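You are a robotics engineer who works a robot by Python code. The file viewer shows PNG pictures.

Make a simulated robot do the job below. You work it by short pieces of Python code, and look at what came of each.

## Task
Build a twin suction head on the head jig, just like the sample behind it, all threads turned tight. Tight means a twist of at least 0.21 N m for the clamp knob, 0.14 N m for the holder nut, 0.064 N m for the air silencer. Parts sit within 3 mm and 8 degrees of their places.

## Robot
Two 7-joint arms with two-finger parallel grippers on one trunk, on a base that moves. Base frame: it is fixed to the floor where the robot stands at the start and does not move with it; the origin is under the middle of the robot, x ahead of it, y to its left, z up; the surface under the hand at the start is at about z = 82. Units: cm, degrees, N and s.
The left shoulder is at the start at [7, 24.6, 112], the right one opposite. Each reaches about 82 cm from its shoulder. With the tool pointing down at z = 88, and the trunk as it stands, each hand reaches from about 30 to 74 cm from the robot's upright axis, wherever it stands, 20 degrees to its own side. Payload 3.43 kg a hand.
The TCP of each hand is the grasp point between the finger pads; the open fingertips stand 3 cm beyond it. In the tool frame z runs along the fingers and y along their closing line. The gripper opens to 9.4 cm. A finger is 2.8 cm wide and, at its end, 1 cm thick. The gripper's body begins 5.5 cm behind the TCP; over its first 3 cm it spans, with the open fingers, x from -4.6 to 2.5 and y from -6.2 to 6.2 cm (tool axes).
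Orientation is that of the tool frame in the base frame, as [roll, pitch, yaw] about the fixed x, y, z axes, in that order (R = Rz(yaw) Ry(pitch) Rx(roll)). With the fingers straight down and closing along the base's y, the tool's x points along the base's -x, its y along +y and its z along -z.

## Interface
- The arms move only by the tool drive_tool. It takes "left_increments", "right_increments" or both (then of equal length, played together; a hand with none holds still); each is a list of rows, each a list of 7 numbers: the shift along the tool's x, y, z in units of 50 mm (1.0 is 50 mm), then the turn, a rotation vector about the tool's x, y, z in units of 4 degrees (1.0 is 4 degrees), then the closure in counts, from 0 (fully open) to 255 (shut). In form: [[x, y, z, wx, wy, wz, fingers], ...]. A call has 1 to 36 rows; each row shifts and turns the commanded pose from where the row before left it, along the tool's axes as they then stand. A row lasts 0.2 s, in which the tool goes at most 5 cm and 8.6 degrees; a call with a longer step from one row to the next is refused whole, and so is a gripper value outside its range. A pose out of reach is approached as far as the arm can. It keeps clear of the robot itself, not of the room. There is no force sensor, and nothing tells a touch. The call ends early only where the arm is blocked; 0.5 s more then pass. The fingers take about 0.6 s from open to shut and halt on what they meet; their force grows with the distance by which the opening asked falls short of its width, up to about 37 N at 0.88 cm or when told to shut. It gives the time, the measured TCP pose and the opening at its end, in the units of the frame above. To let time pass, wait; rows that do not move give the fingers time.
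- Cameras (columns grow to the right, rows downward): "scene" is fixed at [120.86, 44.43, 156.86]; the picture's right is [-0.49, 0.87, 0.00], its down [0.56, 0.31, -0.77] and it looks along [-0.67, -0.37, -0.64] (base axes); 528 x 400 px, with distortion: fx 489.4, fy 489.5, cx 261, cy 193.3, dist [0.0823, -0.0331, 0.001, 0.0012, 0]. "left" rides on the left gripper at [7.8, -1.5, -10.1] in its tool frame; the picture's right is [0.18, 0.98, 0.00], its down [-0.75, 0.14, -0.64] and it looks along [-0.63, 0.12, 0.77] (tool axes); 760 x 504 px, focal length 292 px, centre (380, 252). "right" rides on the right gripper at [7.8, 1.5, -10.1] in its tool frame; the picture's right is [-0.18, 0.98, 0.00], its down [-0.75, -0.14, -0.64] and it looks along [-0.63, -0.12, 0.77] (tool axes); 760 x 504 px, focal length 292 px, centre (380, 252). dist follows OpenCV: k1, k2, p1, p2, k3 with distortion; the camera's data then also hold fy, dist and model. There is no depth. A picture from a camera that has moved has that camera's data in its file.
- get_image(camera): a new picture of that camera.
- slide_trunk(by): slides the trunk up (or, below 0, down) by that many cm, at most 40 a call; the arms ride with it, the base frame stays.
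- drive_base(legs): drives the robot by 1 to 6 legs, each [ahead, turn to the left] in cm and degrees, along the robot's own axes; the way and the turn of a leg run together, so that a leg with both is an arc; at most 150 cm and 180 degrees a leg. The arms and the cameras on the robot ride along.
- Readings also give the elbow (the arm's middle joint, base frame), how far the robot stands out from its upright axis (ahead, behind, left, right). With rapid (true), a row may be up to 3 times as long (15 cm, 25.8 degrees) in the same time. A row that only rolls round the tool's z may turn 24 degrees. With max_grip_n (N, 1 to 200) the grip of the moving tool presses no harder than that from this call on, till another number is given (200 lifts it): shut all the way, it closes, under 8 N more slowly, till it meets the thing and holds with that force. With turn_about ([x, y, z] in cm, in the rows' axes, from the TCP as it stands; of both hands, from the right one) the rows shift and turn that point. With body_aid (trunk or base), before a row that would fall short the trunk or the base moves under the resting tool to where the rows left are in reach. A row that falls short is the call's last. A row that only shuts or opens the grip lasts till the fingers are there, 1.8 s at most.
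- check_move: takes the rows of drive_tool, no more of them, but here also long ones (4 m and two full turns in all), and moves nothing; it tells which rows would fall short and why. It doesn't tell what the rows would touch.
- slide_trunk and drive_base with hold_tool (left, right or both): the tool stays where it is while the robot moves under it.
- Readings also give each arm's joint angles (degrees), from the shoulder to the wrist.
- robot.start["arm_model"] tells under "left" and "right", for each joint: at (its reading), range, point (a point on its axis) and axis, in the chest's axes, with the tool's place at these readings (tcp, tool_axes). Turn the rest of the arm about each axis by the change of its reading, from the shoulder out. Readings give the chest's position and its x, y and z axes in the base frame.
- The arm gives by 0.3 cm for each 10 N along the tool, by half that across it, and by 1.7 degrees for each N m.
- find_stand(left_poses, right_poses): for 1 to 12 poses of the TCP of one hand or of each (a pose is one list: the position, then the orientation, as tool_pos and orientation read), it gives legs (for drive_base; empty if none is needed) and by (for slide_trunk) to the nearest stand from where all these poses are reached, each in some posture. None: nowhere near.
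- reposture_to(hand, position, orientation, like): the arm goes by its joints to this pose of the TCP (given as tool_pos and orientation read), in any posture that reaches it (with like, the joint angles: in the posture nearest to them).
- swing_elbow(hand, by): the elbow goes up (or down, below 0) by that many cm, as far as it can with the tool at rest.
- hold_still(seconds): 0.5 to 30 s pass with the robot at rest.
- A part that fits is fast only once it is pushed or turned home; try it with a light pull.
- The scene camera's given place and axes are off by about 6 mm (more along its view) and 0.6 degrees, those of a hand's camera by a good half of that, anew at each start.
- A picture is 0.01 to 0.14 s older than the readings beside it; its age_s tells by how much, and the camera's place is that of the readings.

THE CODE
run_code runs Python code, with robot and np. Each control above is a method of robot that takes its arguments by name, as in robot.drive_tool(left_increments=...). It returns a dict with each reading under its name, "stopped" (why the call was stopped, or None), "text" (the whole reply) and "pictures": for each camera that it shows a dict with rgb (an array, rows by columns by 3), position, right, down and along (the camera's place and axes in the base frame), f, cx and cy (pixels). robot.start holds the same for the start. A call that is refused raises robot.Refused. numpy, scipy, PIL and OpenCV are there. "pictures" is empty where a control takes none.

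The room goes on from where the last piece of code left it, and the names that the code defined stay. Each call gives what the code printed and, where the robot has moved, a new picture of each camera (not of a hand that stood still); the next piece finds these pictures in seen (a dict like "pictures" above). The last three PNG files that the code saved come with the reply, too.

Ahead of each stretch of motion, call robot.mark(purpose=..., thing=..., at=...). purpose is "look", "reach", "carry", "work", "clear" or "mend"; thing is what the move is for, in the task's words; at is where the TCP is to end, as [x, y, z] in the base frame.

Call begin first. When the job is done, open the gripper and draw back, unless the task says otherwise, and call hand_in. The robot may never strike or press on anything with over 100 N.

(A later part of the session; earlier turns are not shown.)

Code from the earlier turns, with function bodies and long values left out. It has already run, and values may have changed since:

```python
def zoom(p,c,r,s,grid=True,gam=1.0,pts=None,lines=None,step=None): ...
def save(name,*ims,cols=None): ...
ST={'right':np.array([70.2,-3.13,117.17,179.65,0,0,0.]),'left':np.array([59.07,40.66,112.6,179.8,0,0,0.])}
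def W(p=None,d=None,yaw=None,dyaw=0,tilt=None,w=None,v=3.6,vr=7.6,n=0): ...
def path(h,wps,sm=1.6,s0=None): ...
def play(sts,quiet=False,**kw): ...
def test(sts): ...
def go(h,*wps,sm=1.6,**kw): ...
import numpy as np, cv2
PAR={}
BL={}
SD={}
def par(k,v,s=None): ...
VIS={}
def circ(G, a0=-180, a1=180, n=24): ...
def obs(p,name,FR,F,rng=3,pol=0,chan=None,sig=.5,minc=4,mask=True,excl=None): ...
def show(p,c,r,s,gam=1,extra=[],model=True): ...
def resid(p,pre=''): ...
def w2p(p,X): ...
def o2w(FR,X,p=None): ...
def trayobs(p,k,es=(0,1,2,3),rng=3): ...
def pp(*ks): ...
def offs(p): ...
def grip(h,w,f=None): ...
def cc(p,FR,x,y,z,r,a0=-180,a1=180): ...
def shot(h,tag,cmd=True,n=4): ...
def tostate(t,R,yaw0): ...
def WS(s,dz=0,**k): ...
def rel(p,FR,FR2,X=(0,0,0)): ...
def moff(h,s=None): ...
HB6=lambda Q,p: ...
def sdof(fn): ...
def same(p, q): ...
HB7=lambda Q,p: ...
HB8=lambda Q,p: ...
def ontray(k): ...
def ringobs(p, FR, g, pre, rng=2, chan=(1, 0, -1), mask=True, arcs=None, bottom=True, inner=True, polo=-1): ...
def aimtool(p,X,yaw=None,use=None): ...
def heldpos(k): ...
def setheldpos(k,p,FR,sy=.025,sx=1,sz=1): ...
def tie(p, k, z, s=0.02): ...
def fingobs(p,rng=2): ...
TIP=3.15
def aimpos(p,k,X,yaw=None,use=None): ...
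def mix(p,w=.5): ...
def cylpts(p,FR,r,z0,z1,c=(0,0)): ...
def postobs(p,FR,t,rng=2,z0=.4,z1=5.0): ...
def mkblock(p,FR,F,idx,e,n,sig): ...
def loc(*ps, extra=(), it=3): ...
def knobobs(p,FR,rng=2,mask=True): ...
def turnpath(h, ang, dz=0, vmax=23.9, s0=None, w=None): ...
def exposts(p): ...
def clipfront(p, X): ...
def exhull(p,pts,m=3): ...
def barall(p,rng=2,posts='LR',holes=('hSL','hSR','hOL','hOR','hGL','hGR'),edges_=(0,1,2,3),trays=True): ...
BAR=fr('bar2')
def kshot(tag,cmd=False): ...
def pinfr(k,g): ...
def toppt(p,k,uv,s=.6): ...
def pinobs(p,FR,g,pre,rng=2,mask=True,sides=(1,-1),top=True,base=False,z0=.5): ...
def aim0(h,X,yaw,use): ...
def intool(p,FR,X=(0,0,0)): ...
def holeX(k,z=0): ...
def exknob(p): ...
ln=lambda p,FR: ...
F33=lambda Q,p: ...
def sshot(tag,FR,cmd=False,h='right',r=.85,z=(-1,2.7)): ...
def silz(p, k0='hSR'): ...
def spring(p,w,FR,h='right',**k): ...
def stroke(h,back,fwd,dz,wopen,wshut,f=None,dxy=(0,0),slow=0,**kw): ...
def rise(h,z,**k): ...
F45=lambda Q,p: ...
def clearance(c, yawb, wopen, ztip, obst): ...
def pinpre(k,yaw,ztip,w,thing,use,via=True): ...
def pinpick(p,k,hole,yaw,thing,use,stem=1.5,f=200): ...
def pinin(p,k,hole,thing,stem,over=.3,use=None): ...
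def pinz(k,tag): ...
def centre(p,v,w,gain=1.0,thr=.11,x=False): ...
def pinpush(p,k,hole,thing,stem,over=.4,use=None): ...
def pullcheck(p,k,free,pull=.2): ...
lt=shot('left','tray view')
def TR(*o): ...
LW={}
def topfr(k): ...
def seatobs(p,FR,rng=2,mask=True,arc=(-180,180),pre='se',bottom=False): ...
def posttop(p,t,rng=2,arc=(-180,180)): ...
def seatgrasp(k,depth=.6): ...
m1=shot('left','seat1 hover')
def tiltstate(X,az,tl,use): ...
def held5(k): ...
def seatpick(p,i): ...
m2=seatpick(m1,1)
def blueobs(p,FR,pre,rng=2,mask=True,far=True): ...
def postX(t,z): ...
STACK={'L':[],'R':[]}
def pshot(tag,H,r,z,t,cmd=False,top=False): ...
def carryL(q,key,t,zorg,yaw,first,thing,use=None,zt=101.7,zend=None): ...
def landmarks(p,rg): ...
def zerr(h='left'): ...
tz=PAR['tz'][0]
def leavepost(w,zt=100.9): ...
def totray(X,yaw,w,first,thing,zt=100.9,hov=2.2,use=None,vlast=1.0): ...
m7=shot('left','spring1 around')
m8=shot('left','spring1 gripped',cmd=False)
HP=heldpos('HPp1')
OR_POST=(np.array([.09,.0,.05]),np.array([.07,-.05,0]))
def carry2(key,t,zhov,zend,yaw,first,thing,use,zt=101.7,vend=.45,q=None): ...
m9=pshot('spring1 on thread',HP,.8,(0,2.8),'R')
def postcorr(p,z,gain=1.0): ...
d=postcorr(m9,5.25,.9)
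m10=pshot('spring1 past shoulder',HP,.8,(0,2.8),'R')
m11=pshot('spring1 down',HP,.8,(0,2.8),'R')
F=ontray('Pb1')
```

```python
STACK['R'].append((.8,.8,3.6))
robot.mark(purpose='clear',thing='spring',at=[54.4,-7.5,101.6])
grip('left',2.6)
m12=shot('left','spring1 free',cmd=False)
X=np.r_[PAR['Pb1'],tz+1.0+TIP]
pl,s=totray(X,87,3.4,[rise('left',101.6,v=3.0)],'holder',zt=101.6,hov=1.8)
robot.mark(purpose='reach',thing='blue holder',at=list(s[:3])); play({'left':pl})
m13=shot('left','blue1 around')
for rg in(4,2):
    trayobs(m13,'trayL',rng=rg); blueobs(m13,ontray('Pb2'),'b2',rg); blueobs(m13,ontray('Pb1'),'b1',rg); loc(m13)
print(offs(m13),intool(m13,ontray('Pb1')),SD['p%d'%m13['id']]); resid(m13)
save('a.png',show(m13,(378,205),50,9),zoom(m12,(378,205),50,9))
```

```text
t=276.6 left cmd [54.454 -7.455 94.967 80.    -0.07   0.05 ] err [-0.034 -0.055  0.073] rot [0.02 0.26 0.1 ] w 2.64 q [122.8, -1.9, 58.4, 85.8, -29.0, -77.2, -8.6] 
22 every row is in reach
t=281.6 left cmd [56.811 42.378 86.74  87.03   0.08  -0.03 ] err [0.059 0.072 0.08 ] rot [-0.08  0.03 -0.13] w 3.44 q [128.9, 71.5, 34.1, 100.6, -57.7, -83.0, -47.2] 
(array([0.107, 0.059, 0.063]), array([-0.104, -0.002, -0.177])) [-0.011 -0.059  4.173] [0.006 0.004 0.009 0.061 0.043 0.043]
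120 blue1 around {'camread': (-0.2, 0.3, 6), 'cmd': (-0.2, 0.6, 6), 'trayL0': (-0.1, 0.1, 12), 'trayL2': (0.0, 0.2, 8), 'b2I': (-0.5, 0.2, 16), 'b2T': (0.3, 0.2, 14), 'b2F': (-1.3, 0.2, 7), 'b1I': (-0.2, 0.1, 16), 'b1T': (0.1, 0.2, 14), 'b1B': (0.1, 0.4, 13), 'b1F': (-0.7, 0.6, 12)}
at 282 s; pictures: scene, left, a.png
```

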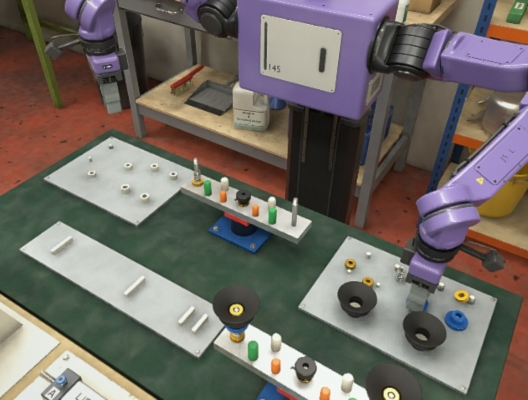

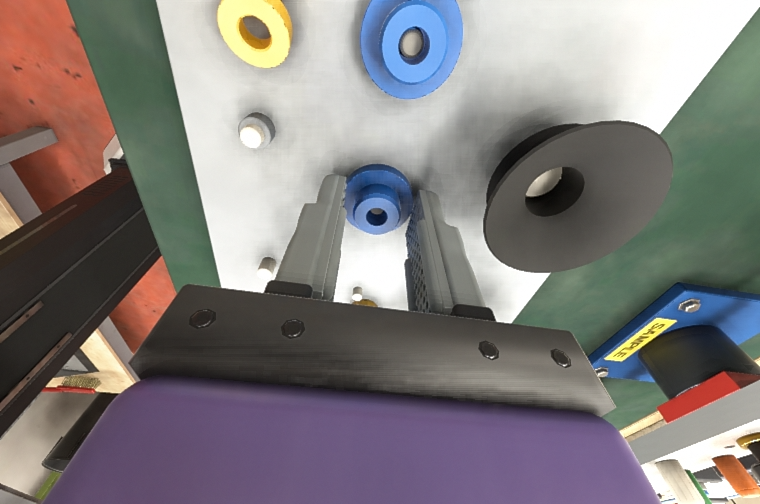

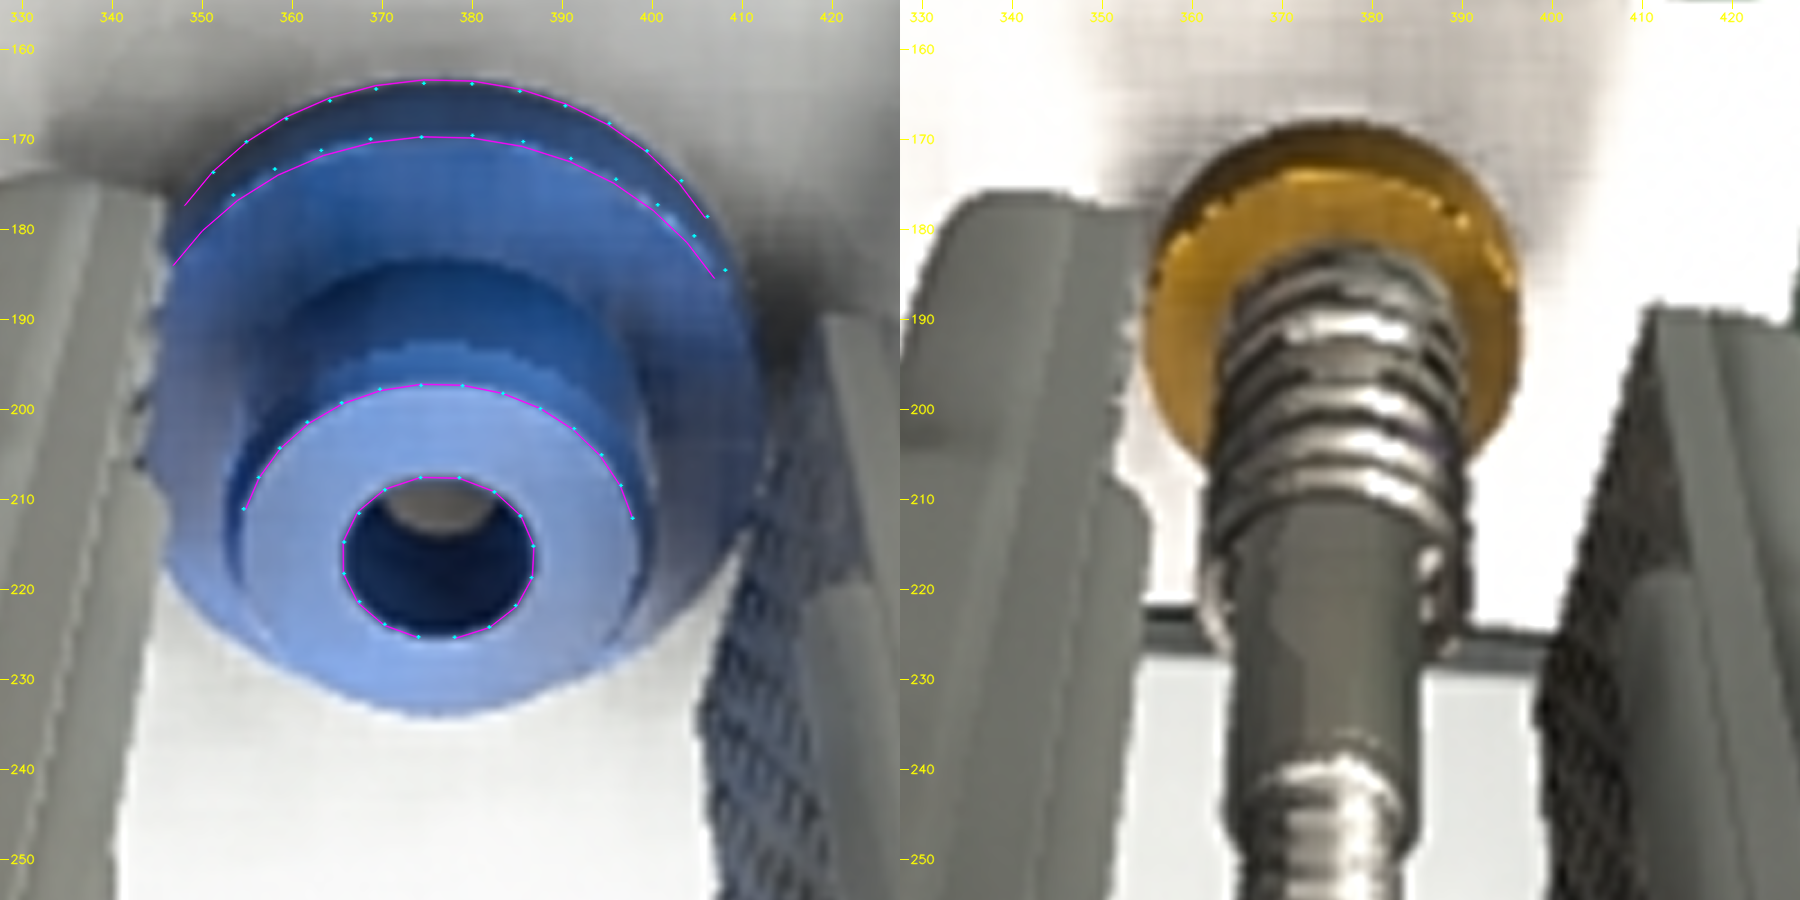

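```python
grip('left',1.4)
m14=shot('left','blue1 gripped',cmd=False)
for rg in(4,2):
    trayobs(m14,'trayL',rng=rg); blueobs(m14,ontray('Pb2'),'b2',rg); loc(m14)
def heldblue(q,k,i,tilt=1.5):
    v=intool(q,ontray('Pb%d'%i)); print(offs(q),v); par(k,np.r_[v[0],-.015,v[2],0,0],[.2,.04,.03,tilt,tilt]); H=held5(k)
    for rg in(3,2): blueobs(q,H,'hb',rg,mask=False); BL.pop((q['id'],'hbF'),None); loc(q,extra=[k])
    pp(k); resid(q,'hb'); return H
HB=heldblue(m14,'HPb1',1)
save('a.png',show(m14,(378,205),50,9))
```

```text
t=282.1 left cmd [56.811 42.378 86.74  87.03   0.08  -0.03 ] err [0.079 0.072 0.04 ] rot [ 0.02  0.02 -0.13] w 2.27 q [128.9, 71.5, 34.1, 100.6, -57.7, -83.0, -47.3] 
(array([0.128, 0.065, 0.019]), array([-0.055, -0.008, -0.181])) [-0.021 -0.08   4.129]
HPb1 [-0.007 -0.01   4.125  0.094 -0.009] +- [0.018 0.019 0.027 0.534 0.422]
121 blue1 gripped {'hbI': (-0.1, 0.1, 16), 'hbT': (-0.0, 0.3, 14), 'hbB': (0.1, 0.5, 13)}
at 282 s; pictures: scene, left, a.png
```

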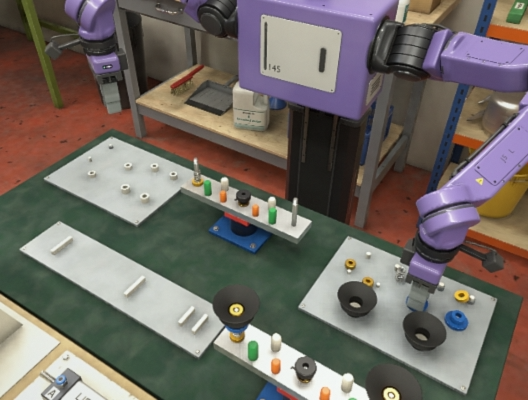

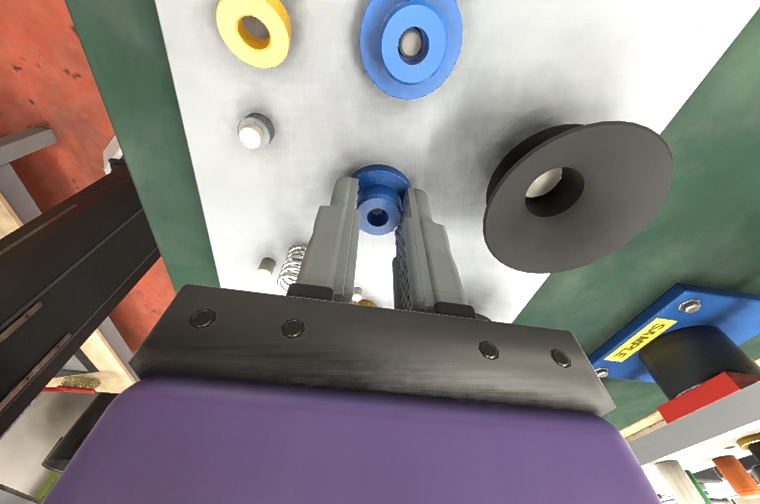

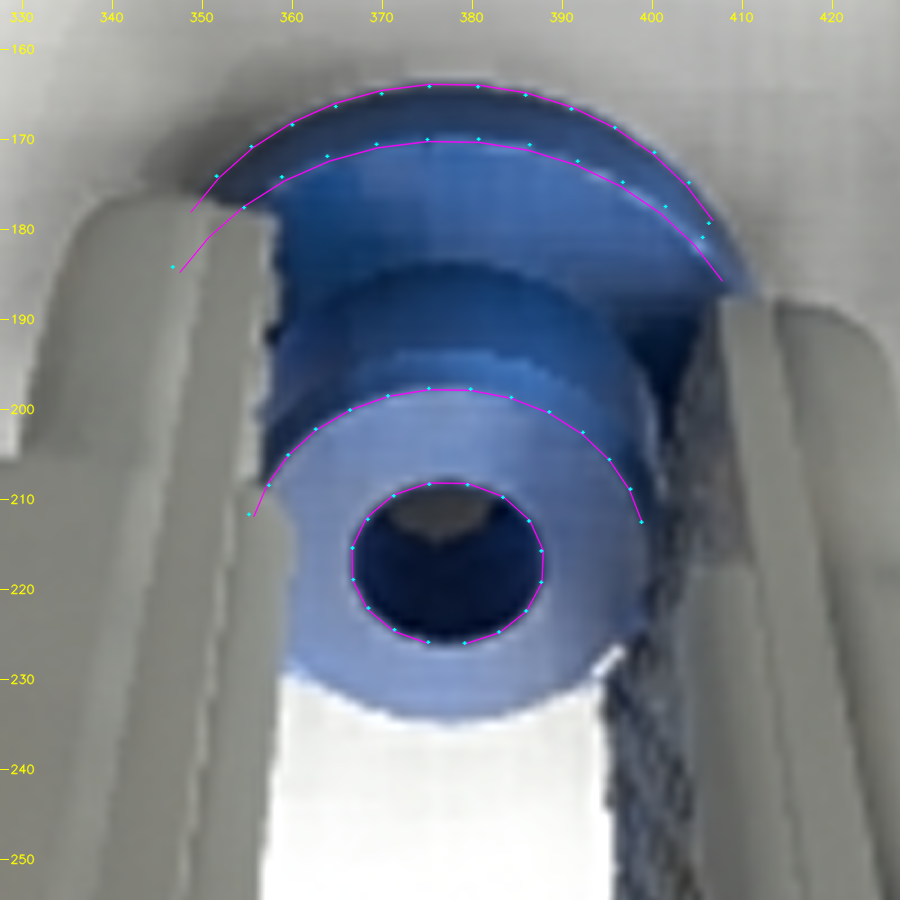

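```python
OR_POST=(np.array([.03,-.04,.08]),np.array([.02,.03,0.03]))
def carry3(q,key,t,zhov,yaw,first,thing,use,zt=101.7):
    s=aimpos(q,key,postX(t,zhov),yaw,use=use); c=ST['left']; zt=max(zt,s[2]+1.3)
    e=c[:3]+np.sum([w['d'] for w in first],0)
    m1=e+(s[:3]-e)*((23-e[1])/(s[1]-e[1])); m1[2]=zt
    wp=first+[W(p=m1,yaw=c[3]+(yaw-c[3])*(.5 if t=='R' else .75),tilt=s[4:6]),WS(s,zt-s[2]),WS(s,v=.5)]
    pl=path('left',wp); tt=test({'left':pl}); print(len(pl),tt); assert tt.startswith('every')
    robot.mark(purpose='carry',thing=thing,at=list(s[:3])); play({'left':pl})
carry3(m14,'HPb1','R',7.05,80,[W(d=[0,0,1.8],v=.9),W(d=[0,0,3.2],v=3)],'blue holder',OR_POST)
m15=pshot('blue1 hover',HB,1.9,(0,2.1),'R')
blueobs(m15,HB,'hb',2,mask=False); resid(m15,'hb')
for k in('hbF','hbI','hbT','hbB'): BL.pop((m15['id'],k),None)
save('a.png',show(m15,(378,185),60,8))
```

```text
22 every row is in reach
t=286.9 left cmd [ 54.395  -7.553 100.828  79.97   -0.02   -0.03 ] err [-0.025 -0.117  0.062] rot [0.05 0.23 0.23] w 2.27 q [127.9, -0.6, 61.7, 84.0, -22.0, -85.1, -7.5] 
blue1 hover offs [ 0.082 -0.046  0.157] [0.014 0.129 0.216] part to post [ 0.045 -0.004  7.127] sd [0.012 0.013 0.026]
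122 blue1 hover {'hbI': (-0.1, 0.2, 16), 'hbT': (0.0, 1.2, 9), 'hbB': (-0.4, 0.6, 13), 'hbF': (-1.0, 0.8, 10)}
at 287 s; pictures: scene, left, a.png
```

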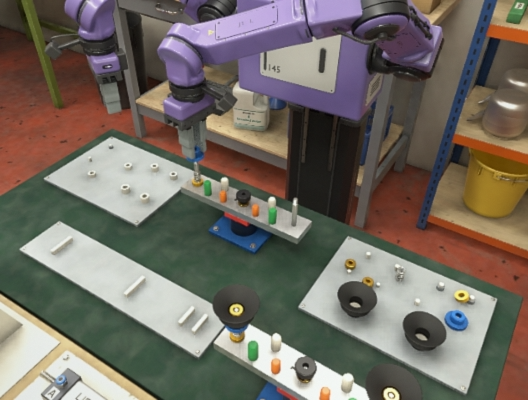

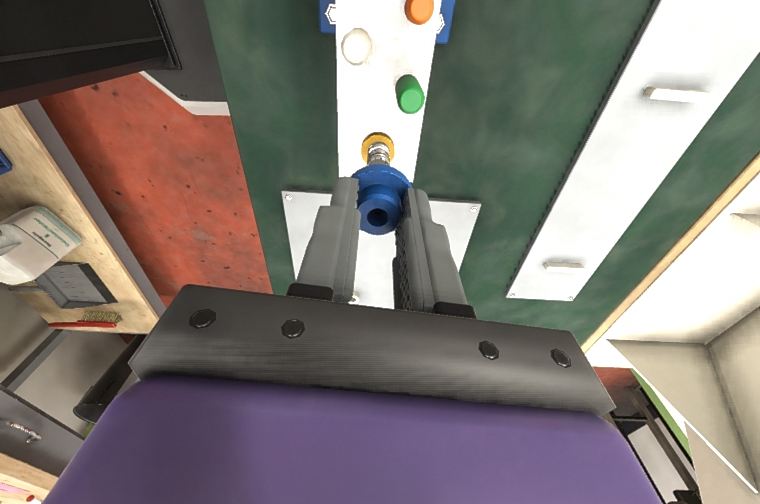

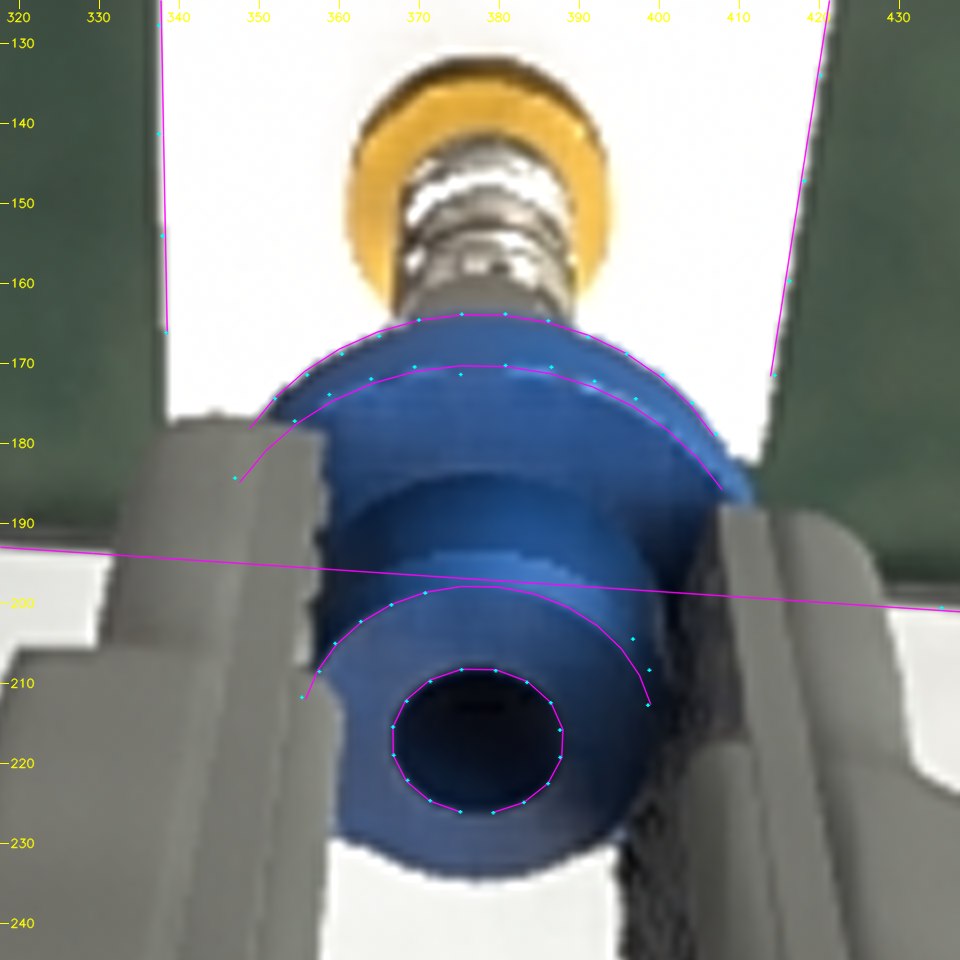

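```python
d=postcorr(m15,5.3,.9); print(d)
go('left',W(d=[d[0],d[1],-.25],n=1),W(d=[0,0,d[2]+.25],v=.4),sm=1.0)
m16=pshot('blue1 past shoulder',HB,1.9,(0,2.1),'R')
def chkblue(p,H):
    blueobs(p,H,'hb',2,mask=False); resid(p,'hb'); im=show(p,(378,195),55,8)
    for k in('hbF','hbI','hbT','hbB'): BL.pop((p['id'],k),None)
    return im
save('a.png',chkblue(m16,HB))
```

```text
[-0.04   0.006 -1.827]
t=288.6 left cmd [54.355 -7.547 99.001 79.97  -0.02  -0.03 ] err [ 0.145 -0.043  0.179] rot [-0.06  0.15  0.23] w 2.27 q [126.6, -1.0, 60.5, 84.8, -24.0, -82.4, -8.0] 
blue1 past shoulder offs [ 0.133 -0.006  0.166] [-0.024  0.097  0.201] part to post [0.057 0.041 5.309] sd [0.01  0.012 0.025]
123 blue1 past shoulder {'hbI': (-0.1, 1.4, 16), 'hbT': (0.0, 1.5, 9), 'hbB': (-0.4, 0.5, 13), 'hbF': (-0.8, 0.9, 9)}
at 289 s; pictures: scene, left, a.png
```

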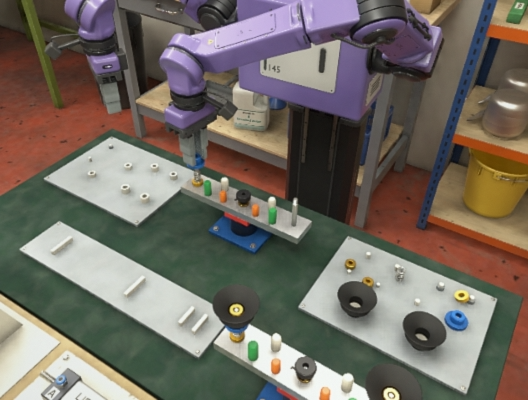

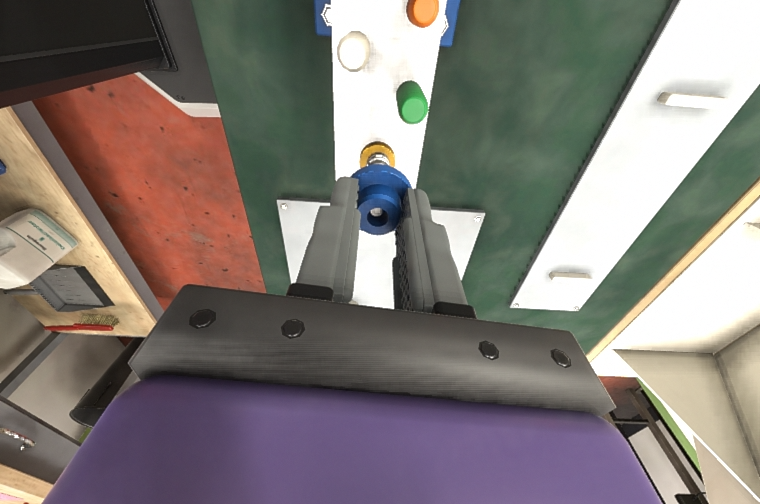

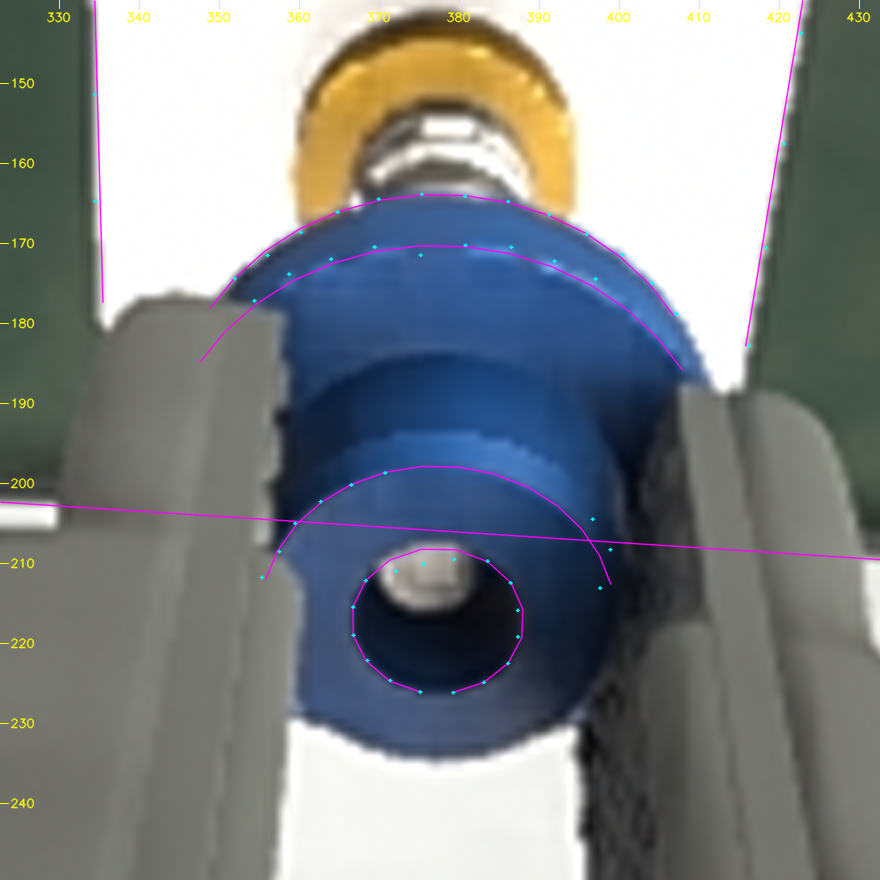

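```python
d=postcorr(m16,3.6,.8); print(d)
go('left',W(d=[d[0],d[1],-.5],v=.4),sm=1.0)
assert zerr()<.35
go('left',W(d=[0,0,d[2]+.5],v=.5),sm=1.0)
m17=pshot('blue1 down',HB,1.9,(0,2.1),'R')
save('a.png',chkblue(m17,HB))
```

```text
[-0.048 -0.03  -1.709]
t=289.5 left cmd [54.307 -7.577 98.501 79.97  -0.02  -0.03 ] err [ 0.143 -0.103  0.109] rot [0.04 0.13 0.23] w 2.27 q [126.2, -1.3, 60.2, 85.0, -24.6, -81.6, -8.1] 
t=290.7 left cmd [54.307 -7.577 97.291 79.97  -0.02  -0.03 ] err [ 0.133 -0.083  0.139] rot [0.04 0.13 0.23] w 2.27 q [125.4, -1.6, 59.5, 85.3, -25.7, -80.1, -8.4] 
blue1 down offs [ 0.137 -0.02   0.233] [0.032 0.162 0.226] part to post [ 0.013 -0.002  3.667] sd [0.009 0.01  0.022]
124 blue1 down {'hbI': (1.3, 1.5, 14), 'hbT': (-0.1, 1.7, 8), 'hbB': (-0.7, 1.1, 13), 'hbF': (-0.7, 0.7, 10)}
at 291 s; pictures: scene, left, a.png
```

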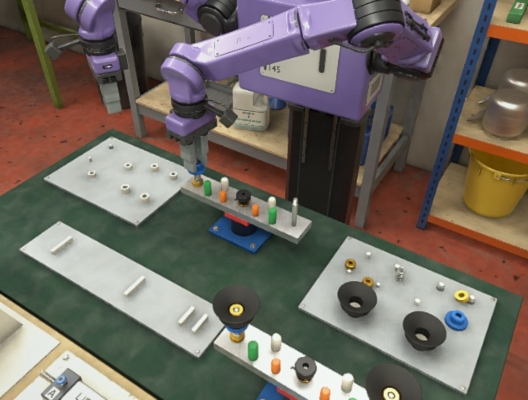

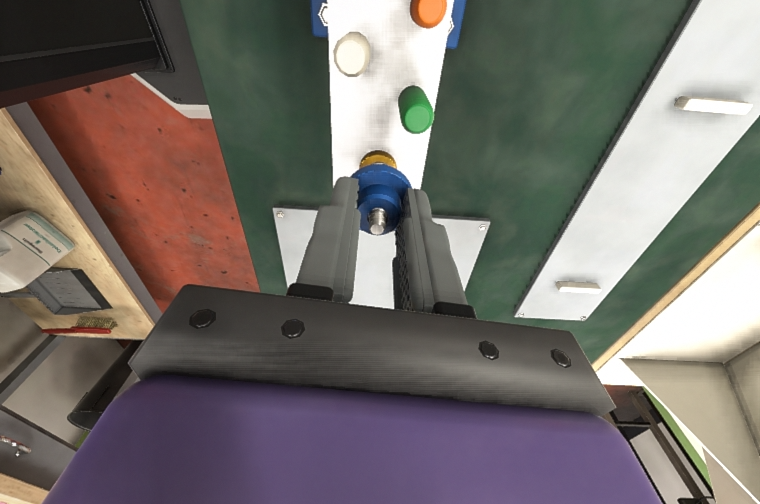

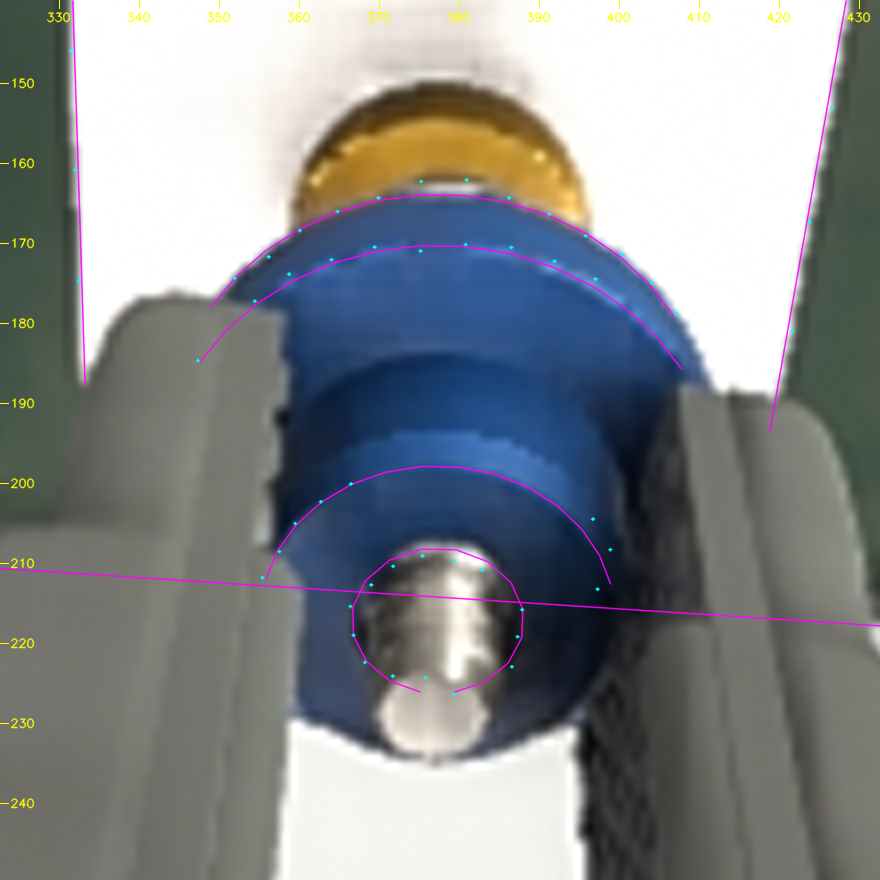

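```python
robot.mark(purpose='clear',thing='blue holder',at=[54.3,-7.6,101.6])
grip('left',3.1)
STACK['R']+= [(1.85,3.55,4.35),(1.22,4.3,5.75)]
m18=pshot('blue1 free',lambda Q,p:(postX('R',3.6),np.eye(3)),1.9,(0,2.1),'R')
par('zbR',[0,-12,3.6],[.04,.04,.2])
def onpost(k): 
    def f(Q,p):
        o,R=BAR(Q,p); return o+R@Q[k][:3],R
    return f
for rg in(3,2): blueobs(m18,onpost('zbR'),'bR',rg); [BL.pop((m18['id'],k),None) for k in('bRF','bRI')]; loc(m18,extra=['zbR'])
pp('zbR'); resid(m18,'bR')
par('Gn',[1.08,.42,1.25],[.06,.06,.1]); par('Pn1',LW['nut1'][:2],.15); par('Pn2',LW['nut2'][:2],.15)
def nutobs(p,FR,pre,rg=2,mask=True,arcs=None):
    ringobs(p,FR,'Gn',pre,rg,mask=mask,arcs=arcs)
for rg in(3,2):
    for p in(lt,m7): nutobs(p,ontray('Pn2'),'n2',rg)
    nutobs(lt,ontray('Pn1'),'n1',rg)
    loc(lt,m7,extra=['Gn','Pn1','Pn2'])
pp('Gn','Pn1','Pn2'); resid(m7,'n'); resid(lt,'n')
save('a.png',show(m18,(378,195),55,8),show(m7,w2p(m7,o2w(ontray('Pn2'),[0,0,.6])),32,13))
print([j['range'] for j in robot.start['arm_model']['left']['joints']] if 'joints' in robot.start['arm_model']['left'] else robot.start['arm_model']['left'])
```

```text
t=291.2 left cmd [54.307 -7.577 97.291 79.97  -0.02  -0.03 ] err [ 0.153 -0.103  0.109] rot [0.04 0.13 0.23] w 3.06 q [125.3, -1.7, 59.5, 85.3, -25.7, -80.1, -8.4] 
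blue1 free offs [ 0.156 -0.044  0.188] [0.045 0.16  0.231] part to post [-0.   0.   3.6] sd [0.01  0.01  0.024]
zbR [  0.  -12.    3.6] +- None
125 blue1 free {}
Gn [1.061 0.481 1.249] +- [0.007 0.007 0.031]
Pn1 [54.361 28.508] +- [0.017 0.017]
Pn2 [57.104 33.081] +- [0.018 0.014]
114 spring1 around {'n2To0': (0.0, 0.4, 18), 'n2Tn': (-1.4, 0.3, 10), 'n2B': (-1.7, 0.8, 4), 'n2I': (-0.2, 1.0, 16)}
106 tray view {'n2To0': (-0.6, 0.3, 13), 'n2Tn': (0.9, 0.2, 10), 'n2B': (0.2, 0.2, 10), 'n2I': (0.0, 0.5, 16), 'n1To0': (0.1, 0.2, 18), 'n1Tn': (1.0, 0.2, 10), 'n1B': (0.3, 0.2, 10), 'n1I': (0.1, 0.5, 16)}
{'at': [169.6, -5.44, -30.84, 103.69, 34.6, -83.43, -9.36], 'range': [[-66.0, 170.0], [-23.0, 147.0], [-147.0, 147.0], [2.0, 144.0], [-164.0, 164.0], [-164.0, 164.0], [-172.0, 172.0]], 'point': [[6.98, 17.7, 0.01], [6.98, 24.62, 0.01], [8.54, 23.79, 8.52], [14.72, 23.38, 28.04], [24.25, 29.02, 27.2], [42.14, 40.8, 19.56], [42.14, 40.8, 14.06]], 'axis': [[0.0, -1.0, -0.0001], [-0.9836, 0.0, 0.1804], [-0.1796, 0.0949, -0.9792], [-0.4895, 0.8548, 0.1726], [-0.7866, -0.5182, 0.3357], [0.1405, -0.8545, 0.5002], [-0.0003, -0.0001, 1.0]], 'slides': [False, False, False, False, False, False, False], 'tcp': [42.15, 40.8, 0.56], 'tool_axes': [[-1.0, 0.0002, -0.0003], [0.0002, 1.0, 0.0001], [0.0003, 0.0001, -1.0]]}
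at 291 s; pictures: scene, left, a.png
```

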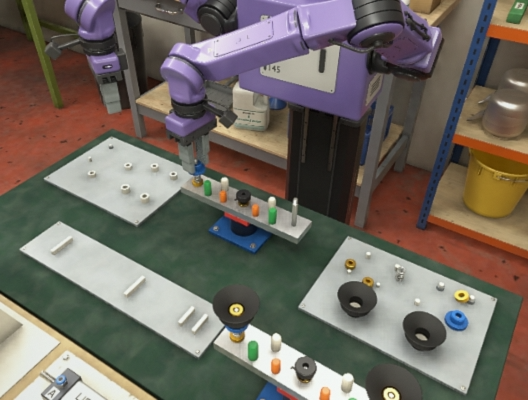

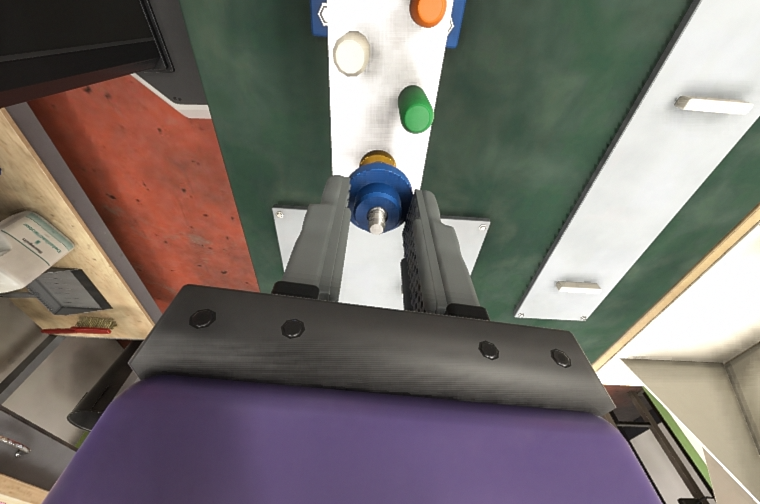

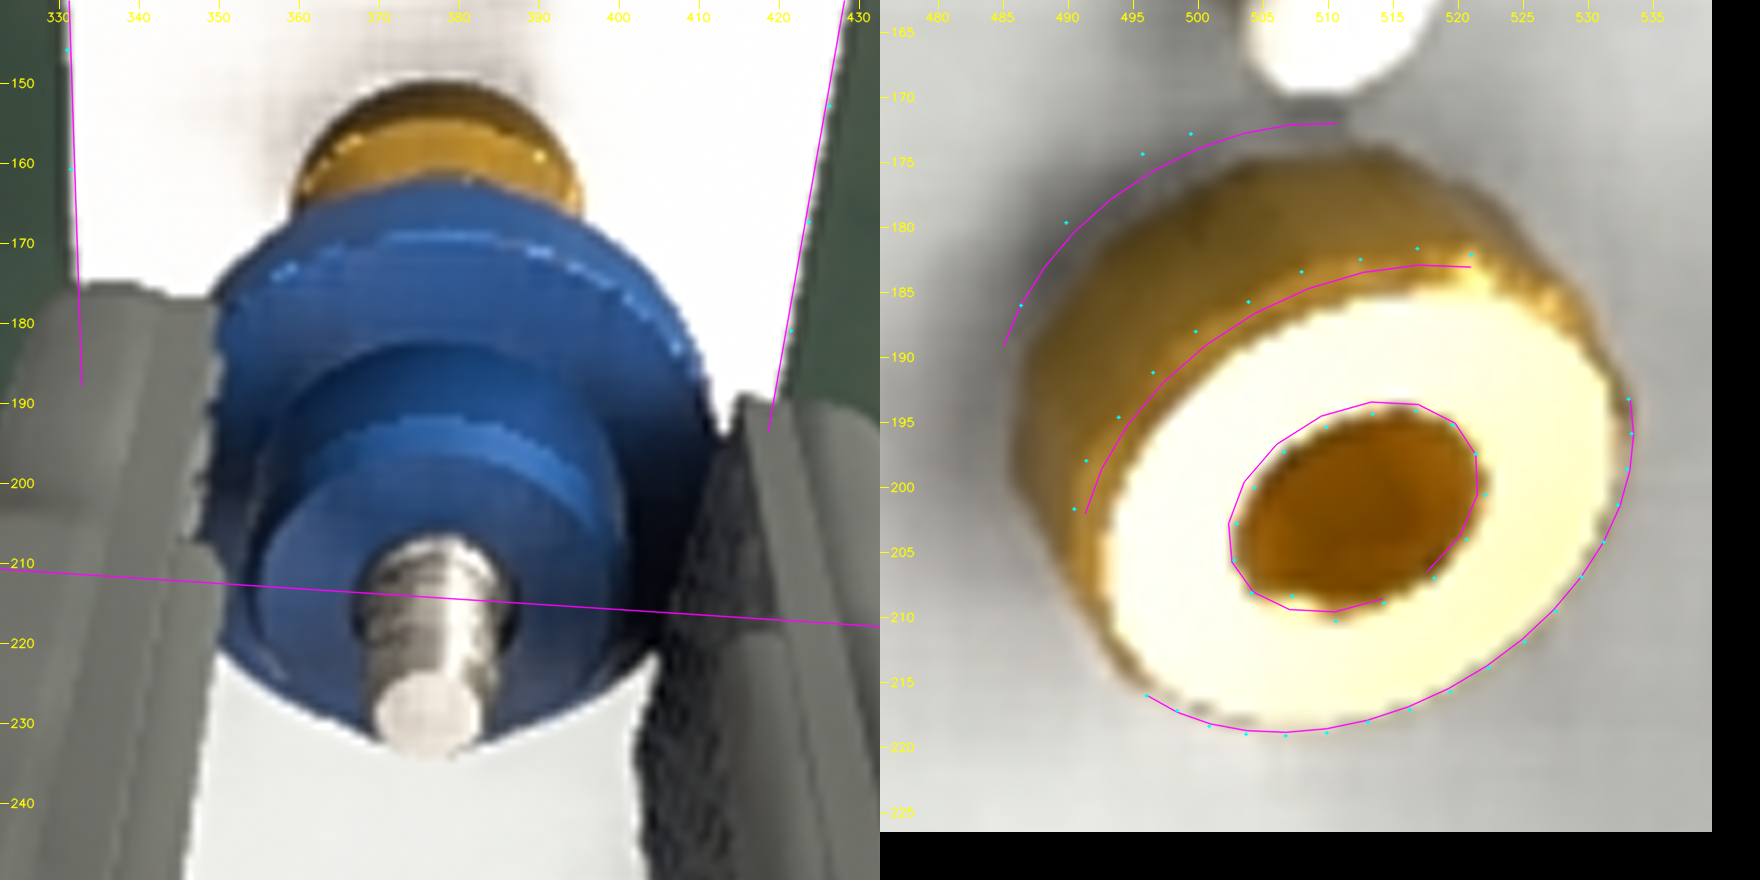

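```python
m18.pop('excl',None); PAR['zbR'][2]=3.48
for rg in(3,2): blueobs(m18,onpost('zbR'),'bR',rg); [BL.pop((m18['id'],k),None) for k in('bRF','bRI')]; loc(m18,extra=['zbR'])
pp('zbR'); resid(m18,'bR')
for p in(lt,m7):
    for k in [k for k in BL if k[0]==p['id'] and k[1][:2] in('n1','n2')]: BL.pop(k); VIS.pop(k,None)
par('Gn',[1.08,.46,1.22,.97],[.03,.06,.1,.06])
def nutobs(p,FR,pre,rg=2,mask=True,far=(115,245)):
    obs(p,pre+'Tn',FR,circ(lambda Q:(0,0,Q['Gn'][2],Q['Gn'][3]),-65,65,12),min(rg,1.8),pol=-1,mask=mask,sig=.5)
    obs(p,pre+'Tf',FR,circ(lambda Q:(0,0,Q['Gn'][2]-.11,Q['Gn'][0]),*far,12),rg,pol=-1,chan=(1,0,-1),mask=mask,sig=.7)
    obs(p,pre+'B',FR,circ(lambda Q:(0,0,.12,Q['Gn'][0]),-50,50,10),rg,pol=-1,chan=(1,0,-1),mask=mask,sig=.7)
    obs(p,pre+'I',FR,circ(lambda Q:(0,0,Q['Gn'][2],Q['Gn'][1]),n=16),rg,pol=1,chan=(0,1,0),mask=mask,sig=.5)
for rg in(3,2):
    for p in(lt,m7): nutobs(p,ontray('Pn2'),'n2',rg)
    nutobs(lt,ontray('Pn1'),'n1',rg)
    loc(lt,m7,extra=['Gn','Pn1','Pn2'])
pp('Gn','Pn1','Pn2'); resid(m7,'n'); resid(lt,'n')
save('a.png',show(m18,(378,195),55,8),show(m7,w2p(m7,o2w(ontray('Pn2'),[0,0,.6])),32,13))
```

```text
zbR [  0.033 -11.982   3.495] +- [0.014 0.033 0.082]
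125 blue1 free {'bRT': (-0.1, 1.2, 8), 'bRB': (-0.0, 0.4, 13)}
Gn [1.074 0.489 1.16  0.985] +- [0.011 0.006 0.029 0.008]
Pn1 [54.401 28.479] +- [0.017 0.017]
Pn2 [57.147 33.042] +- [0.017 0.014]
114 spring1 around {'n2Tn': (0.3, 0.2, 12), 'n2Tf': (-0.6, 0.4, 12), 'n2B': (0.0, 0.3, 10), 'n2I': (-0.2, 0.8, 16)}
106 tray view {'n2Tn': (-0.3, 0.3, 12), 'n2Tf': (-0.8, 0.4, 7), 'n2B': (0.7, 0.2, 10), 'n2I': (0.3, 0.7, 16), 'n1Tn': (-0.2, 0.3, 12), 'n1Tf': (-0.3, 0.1, 12), 'n1B': (1.6, 0.3, 10), 'n1I': (0.3, 0.5, 16)}
at 291 s; pictures: a.png
```

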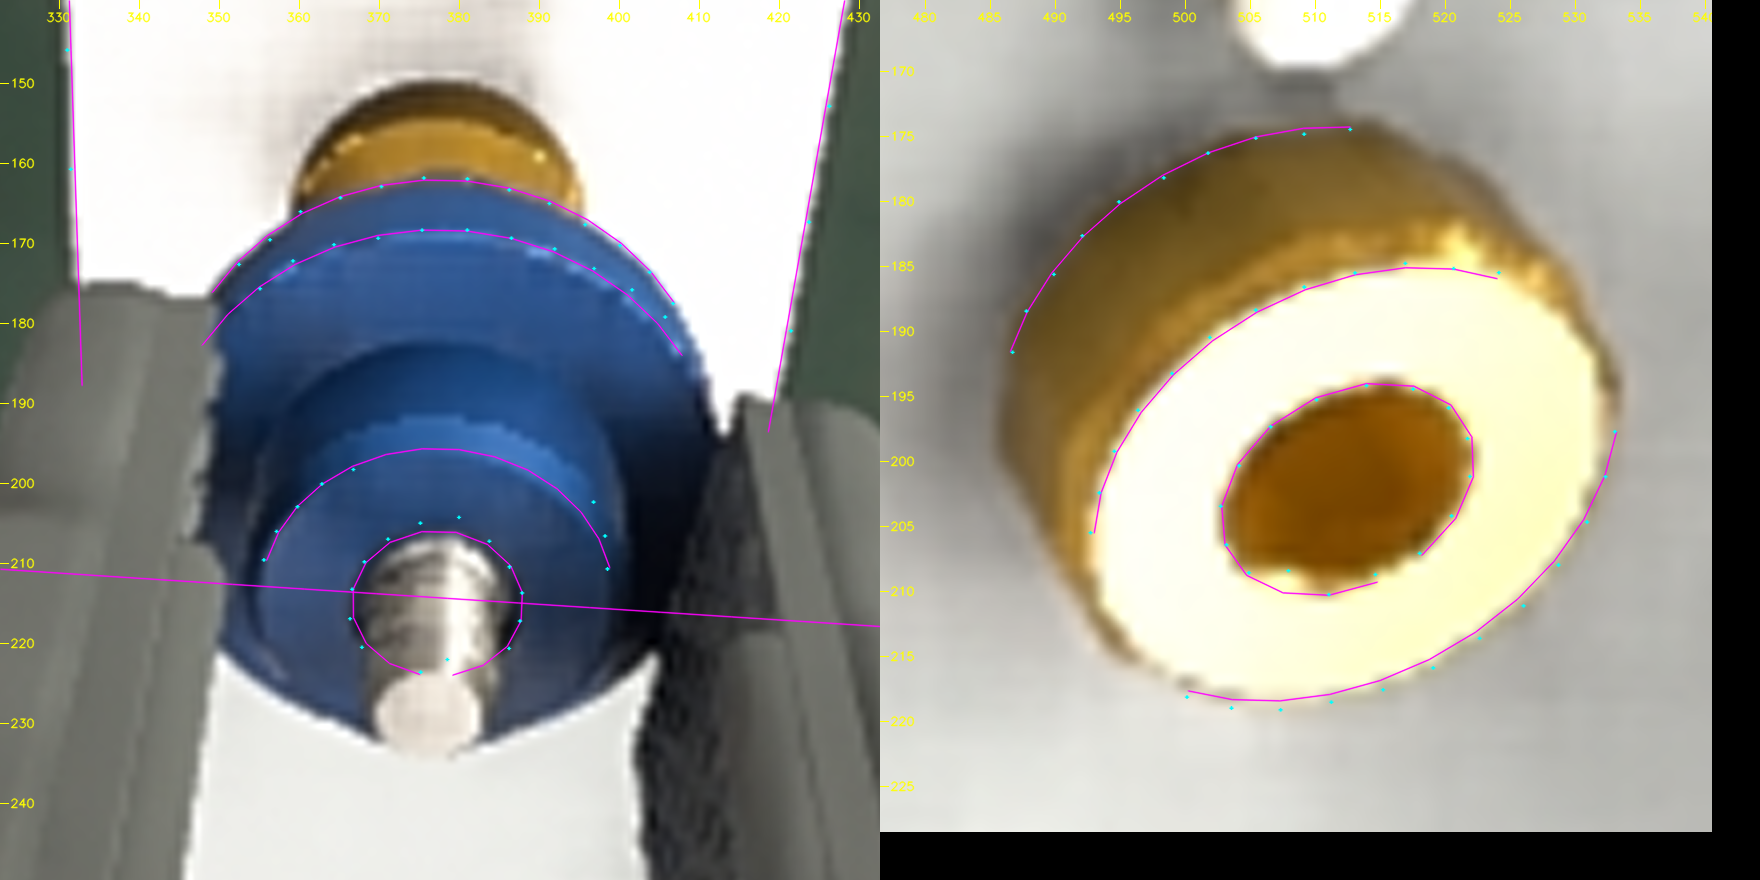

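```python
X=np.r_[PAR['Pn1'],tz+.27+TIP]
pl,s=totray(X,192,3.3,[rise('left',101.6,v=3.0)],'nut',zt=101.6,hov=1.4,use=(np.array([.09,.06,.02]),np.array([-.1,-.05,-.1])),vlast=.8)
robot.mark(purpose='reach',thing='holder nut',at=list(s[:3])); play({'left':pl})
m19=shot('left','nut1 around')
for rg in(4,2):
    trayobs(m19,'trayL',rng=rg); nutobs(m19,ontray('Pn2'),'n2',rg); nutobs(m19,ontray('Pn1'),'n1',rg); loc(m19,extra=['Pn1','Pn2','Gn'])
print(offs(m19),intool(m19,ontray('Pn1')),SD['p%d'%m19['id']]); resid(m19); pp('Gn','Pn1')
save('a.png',show(m19,(378,205),40,11))
```

```text
22 every row is in reach
t=296.1 left cmd [ 54.311  28.419  86.03  192.1     0.1     0.05 ] err [0.079 0.031 0.04 ] rot [ 0.12 -0.11 -0.2 ] w 3.29 q [142.5, 27.4, 7.6, 115.1, -37.0, -42.7, 53.8] 
(array([0.132, 0.032, 0.024]), array([ 0.189, -0.093, -0.157])) [0.035 0.063 3.424] [0.008 0.01  0.021 0.05  0.074 0.041]
126 nut1 around {'camread': (0.1, 0.7, 6), 'cmd': (0.0, 1.0, 6), 'trayL0': (-0.0, 0.1, 18), 'trayL1': (0.3, 0.1, 8), 'trayL3': (-0.7, 0.2, 8), 'n1Tn': (0.2, 0.2, 12), 'n1Tf': (-1.7, 0.3, 2), 'n1B': (0.3, 0.4, 10), 'n1I': (-0.1, 0.4, 16)}
Gn [1.065 0.489 1.184 0.978] +- [0.009 0.004 0.021 0.006]
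Pn1 [54.398 28.522] +- [0.011 0.01 ]
at 296 s; pictures: scene, left, a.png
```

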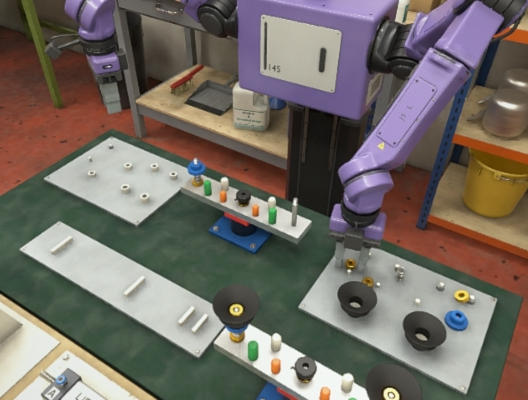

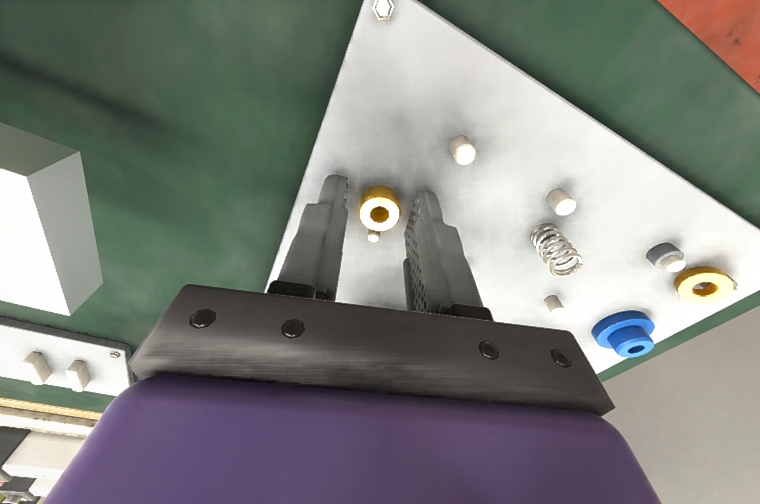

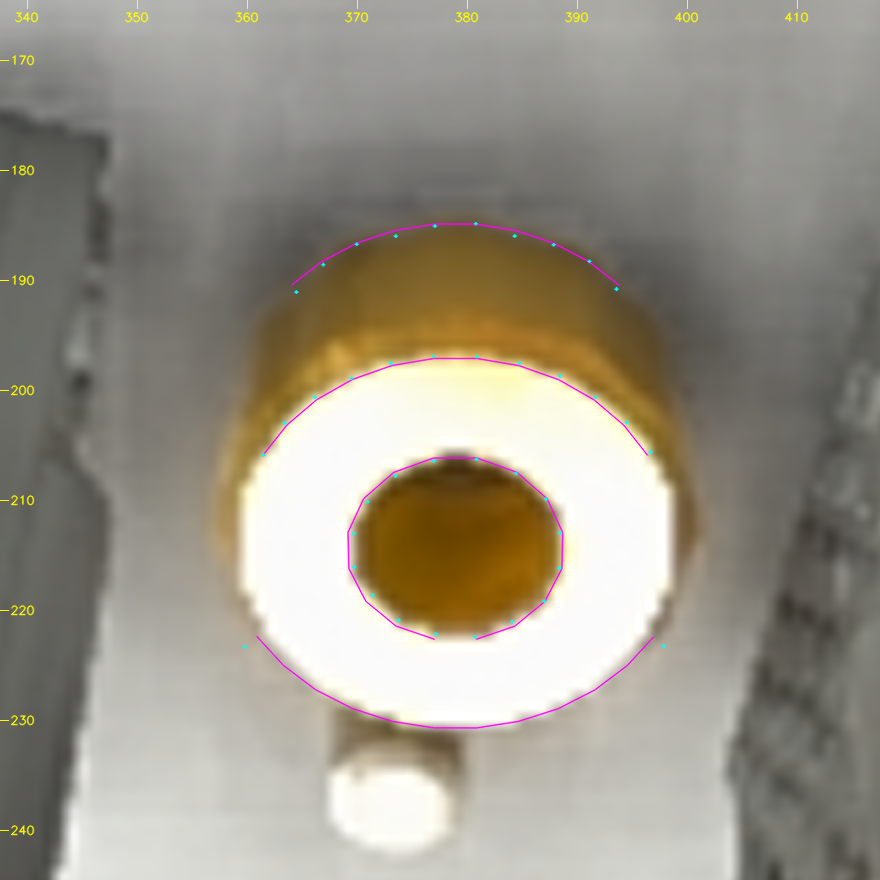

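```python
grip('left',1.3)
m20=shot('left','nut1 gripped',cmd=False)
for rg in(4,2): trayobs(m20,'trayL',rng=rg); loc(m20)
def heldnut(q,k,i):
    v=intool(q,ontray('Pn%d'%i)); print(offs(q),v); par(k,np.r_[v[0],-.015,v[2],0,0],[.2,.04,.025,.7,.7]); H=held5(k)
    for rg in(3,2): nutobs(q,H,'hn',rg,mask=False,far=(140,220)); loc(q,extra=[k])
    pp(k); resid(q,'hn'); return H
HN=heldnut(m20,'HPn1',1)
save('a.png',show(m20,(378,205),40,11))
for yw in(235,245):
    s=aimpos(m20,'HPn1',postX('R',7.05),yw,use=OR_POST); print(yw,s)
```

```text
t=296.8 left cmd [ 54.311  28.419  86.03  192.1     0.1     0.05 ] err [0.099 0.031 0.01 ] rot [ 0.12 -0.11 -0.2 ] w 2.06 q [142.4, 27.3, 7.6, 115.0, -37.0, -42.7, 53.8] 
(array([0.144, 0.055, 0.052]), array([ 0.086, -0.142, -0.158])) [0.054 0.049 3.452]
HPn1 [ 0.005  0.013  3.453  0.164 -0.028] +- [0.019 0.015 0.024 0.593 0.535]
127 nut1 gripped {'hnTn': (0.1, 0.2, 12), 'hnB': (-0.1, 0.4, 10), 'hnI': (-0.1, 0.3, 16)}
235 [ 54.397  -7.562 100.156 234.97   -0.02   -0.03 ]
245 [ 54.398  -7.559 100.156 244.97   -0.02   -0.03 ]
at 297 s; pictures: scene, left, a.png
```

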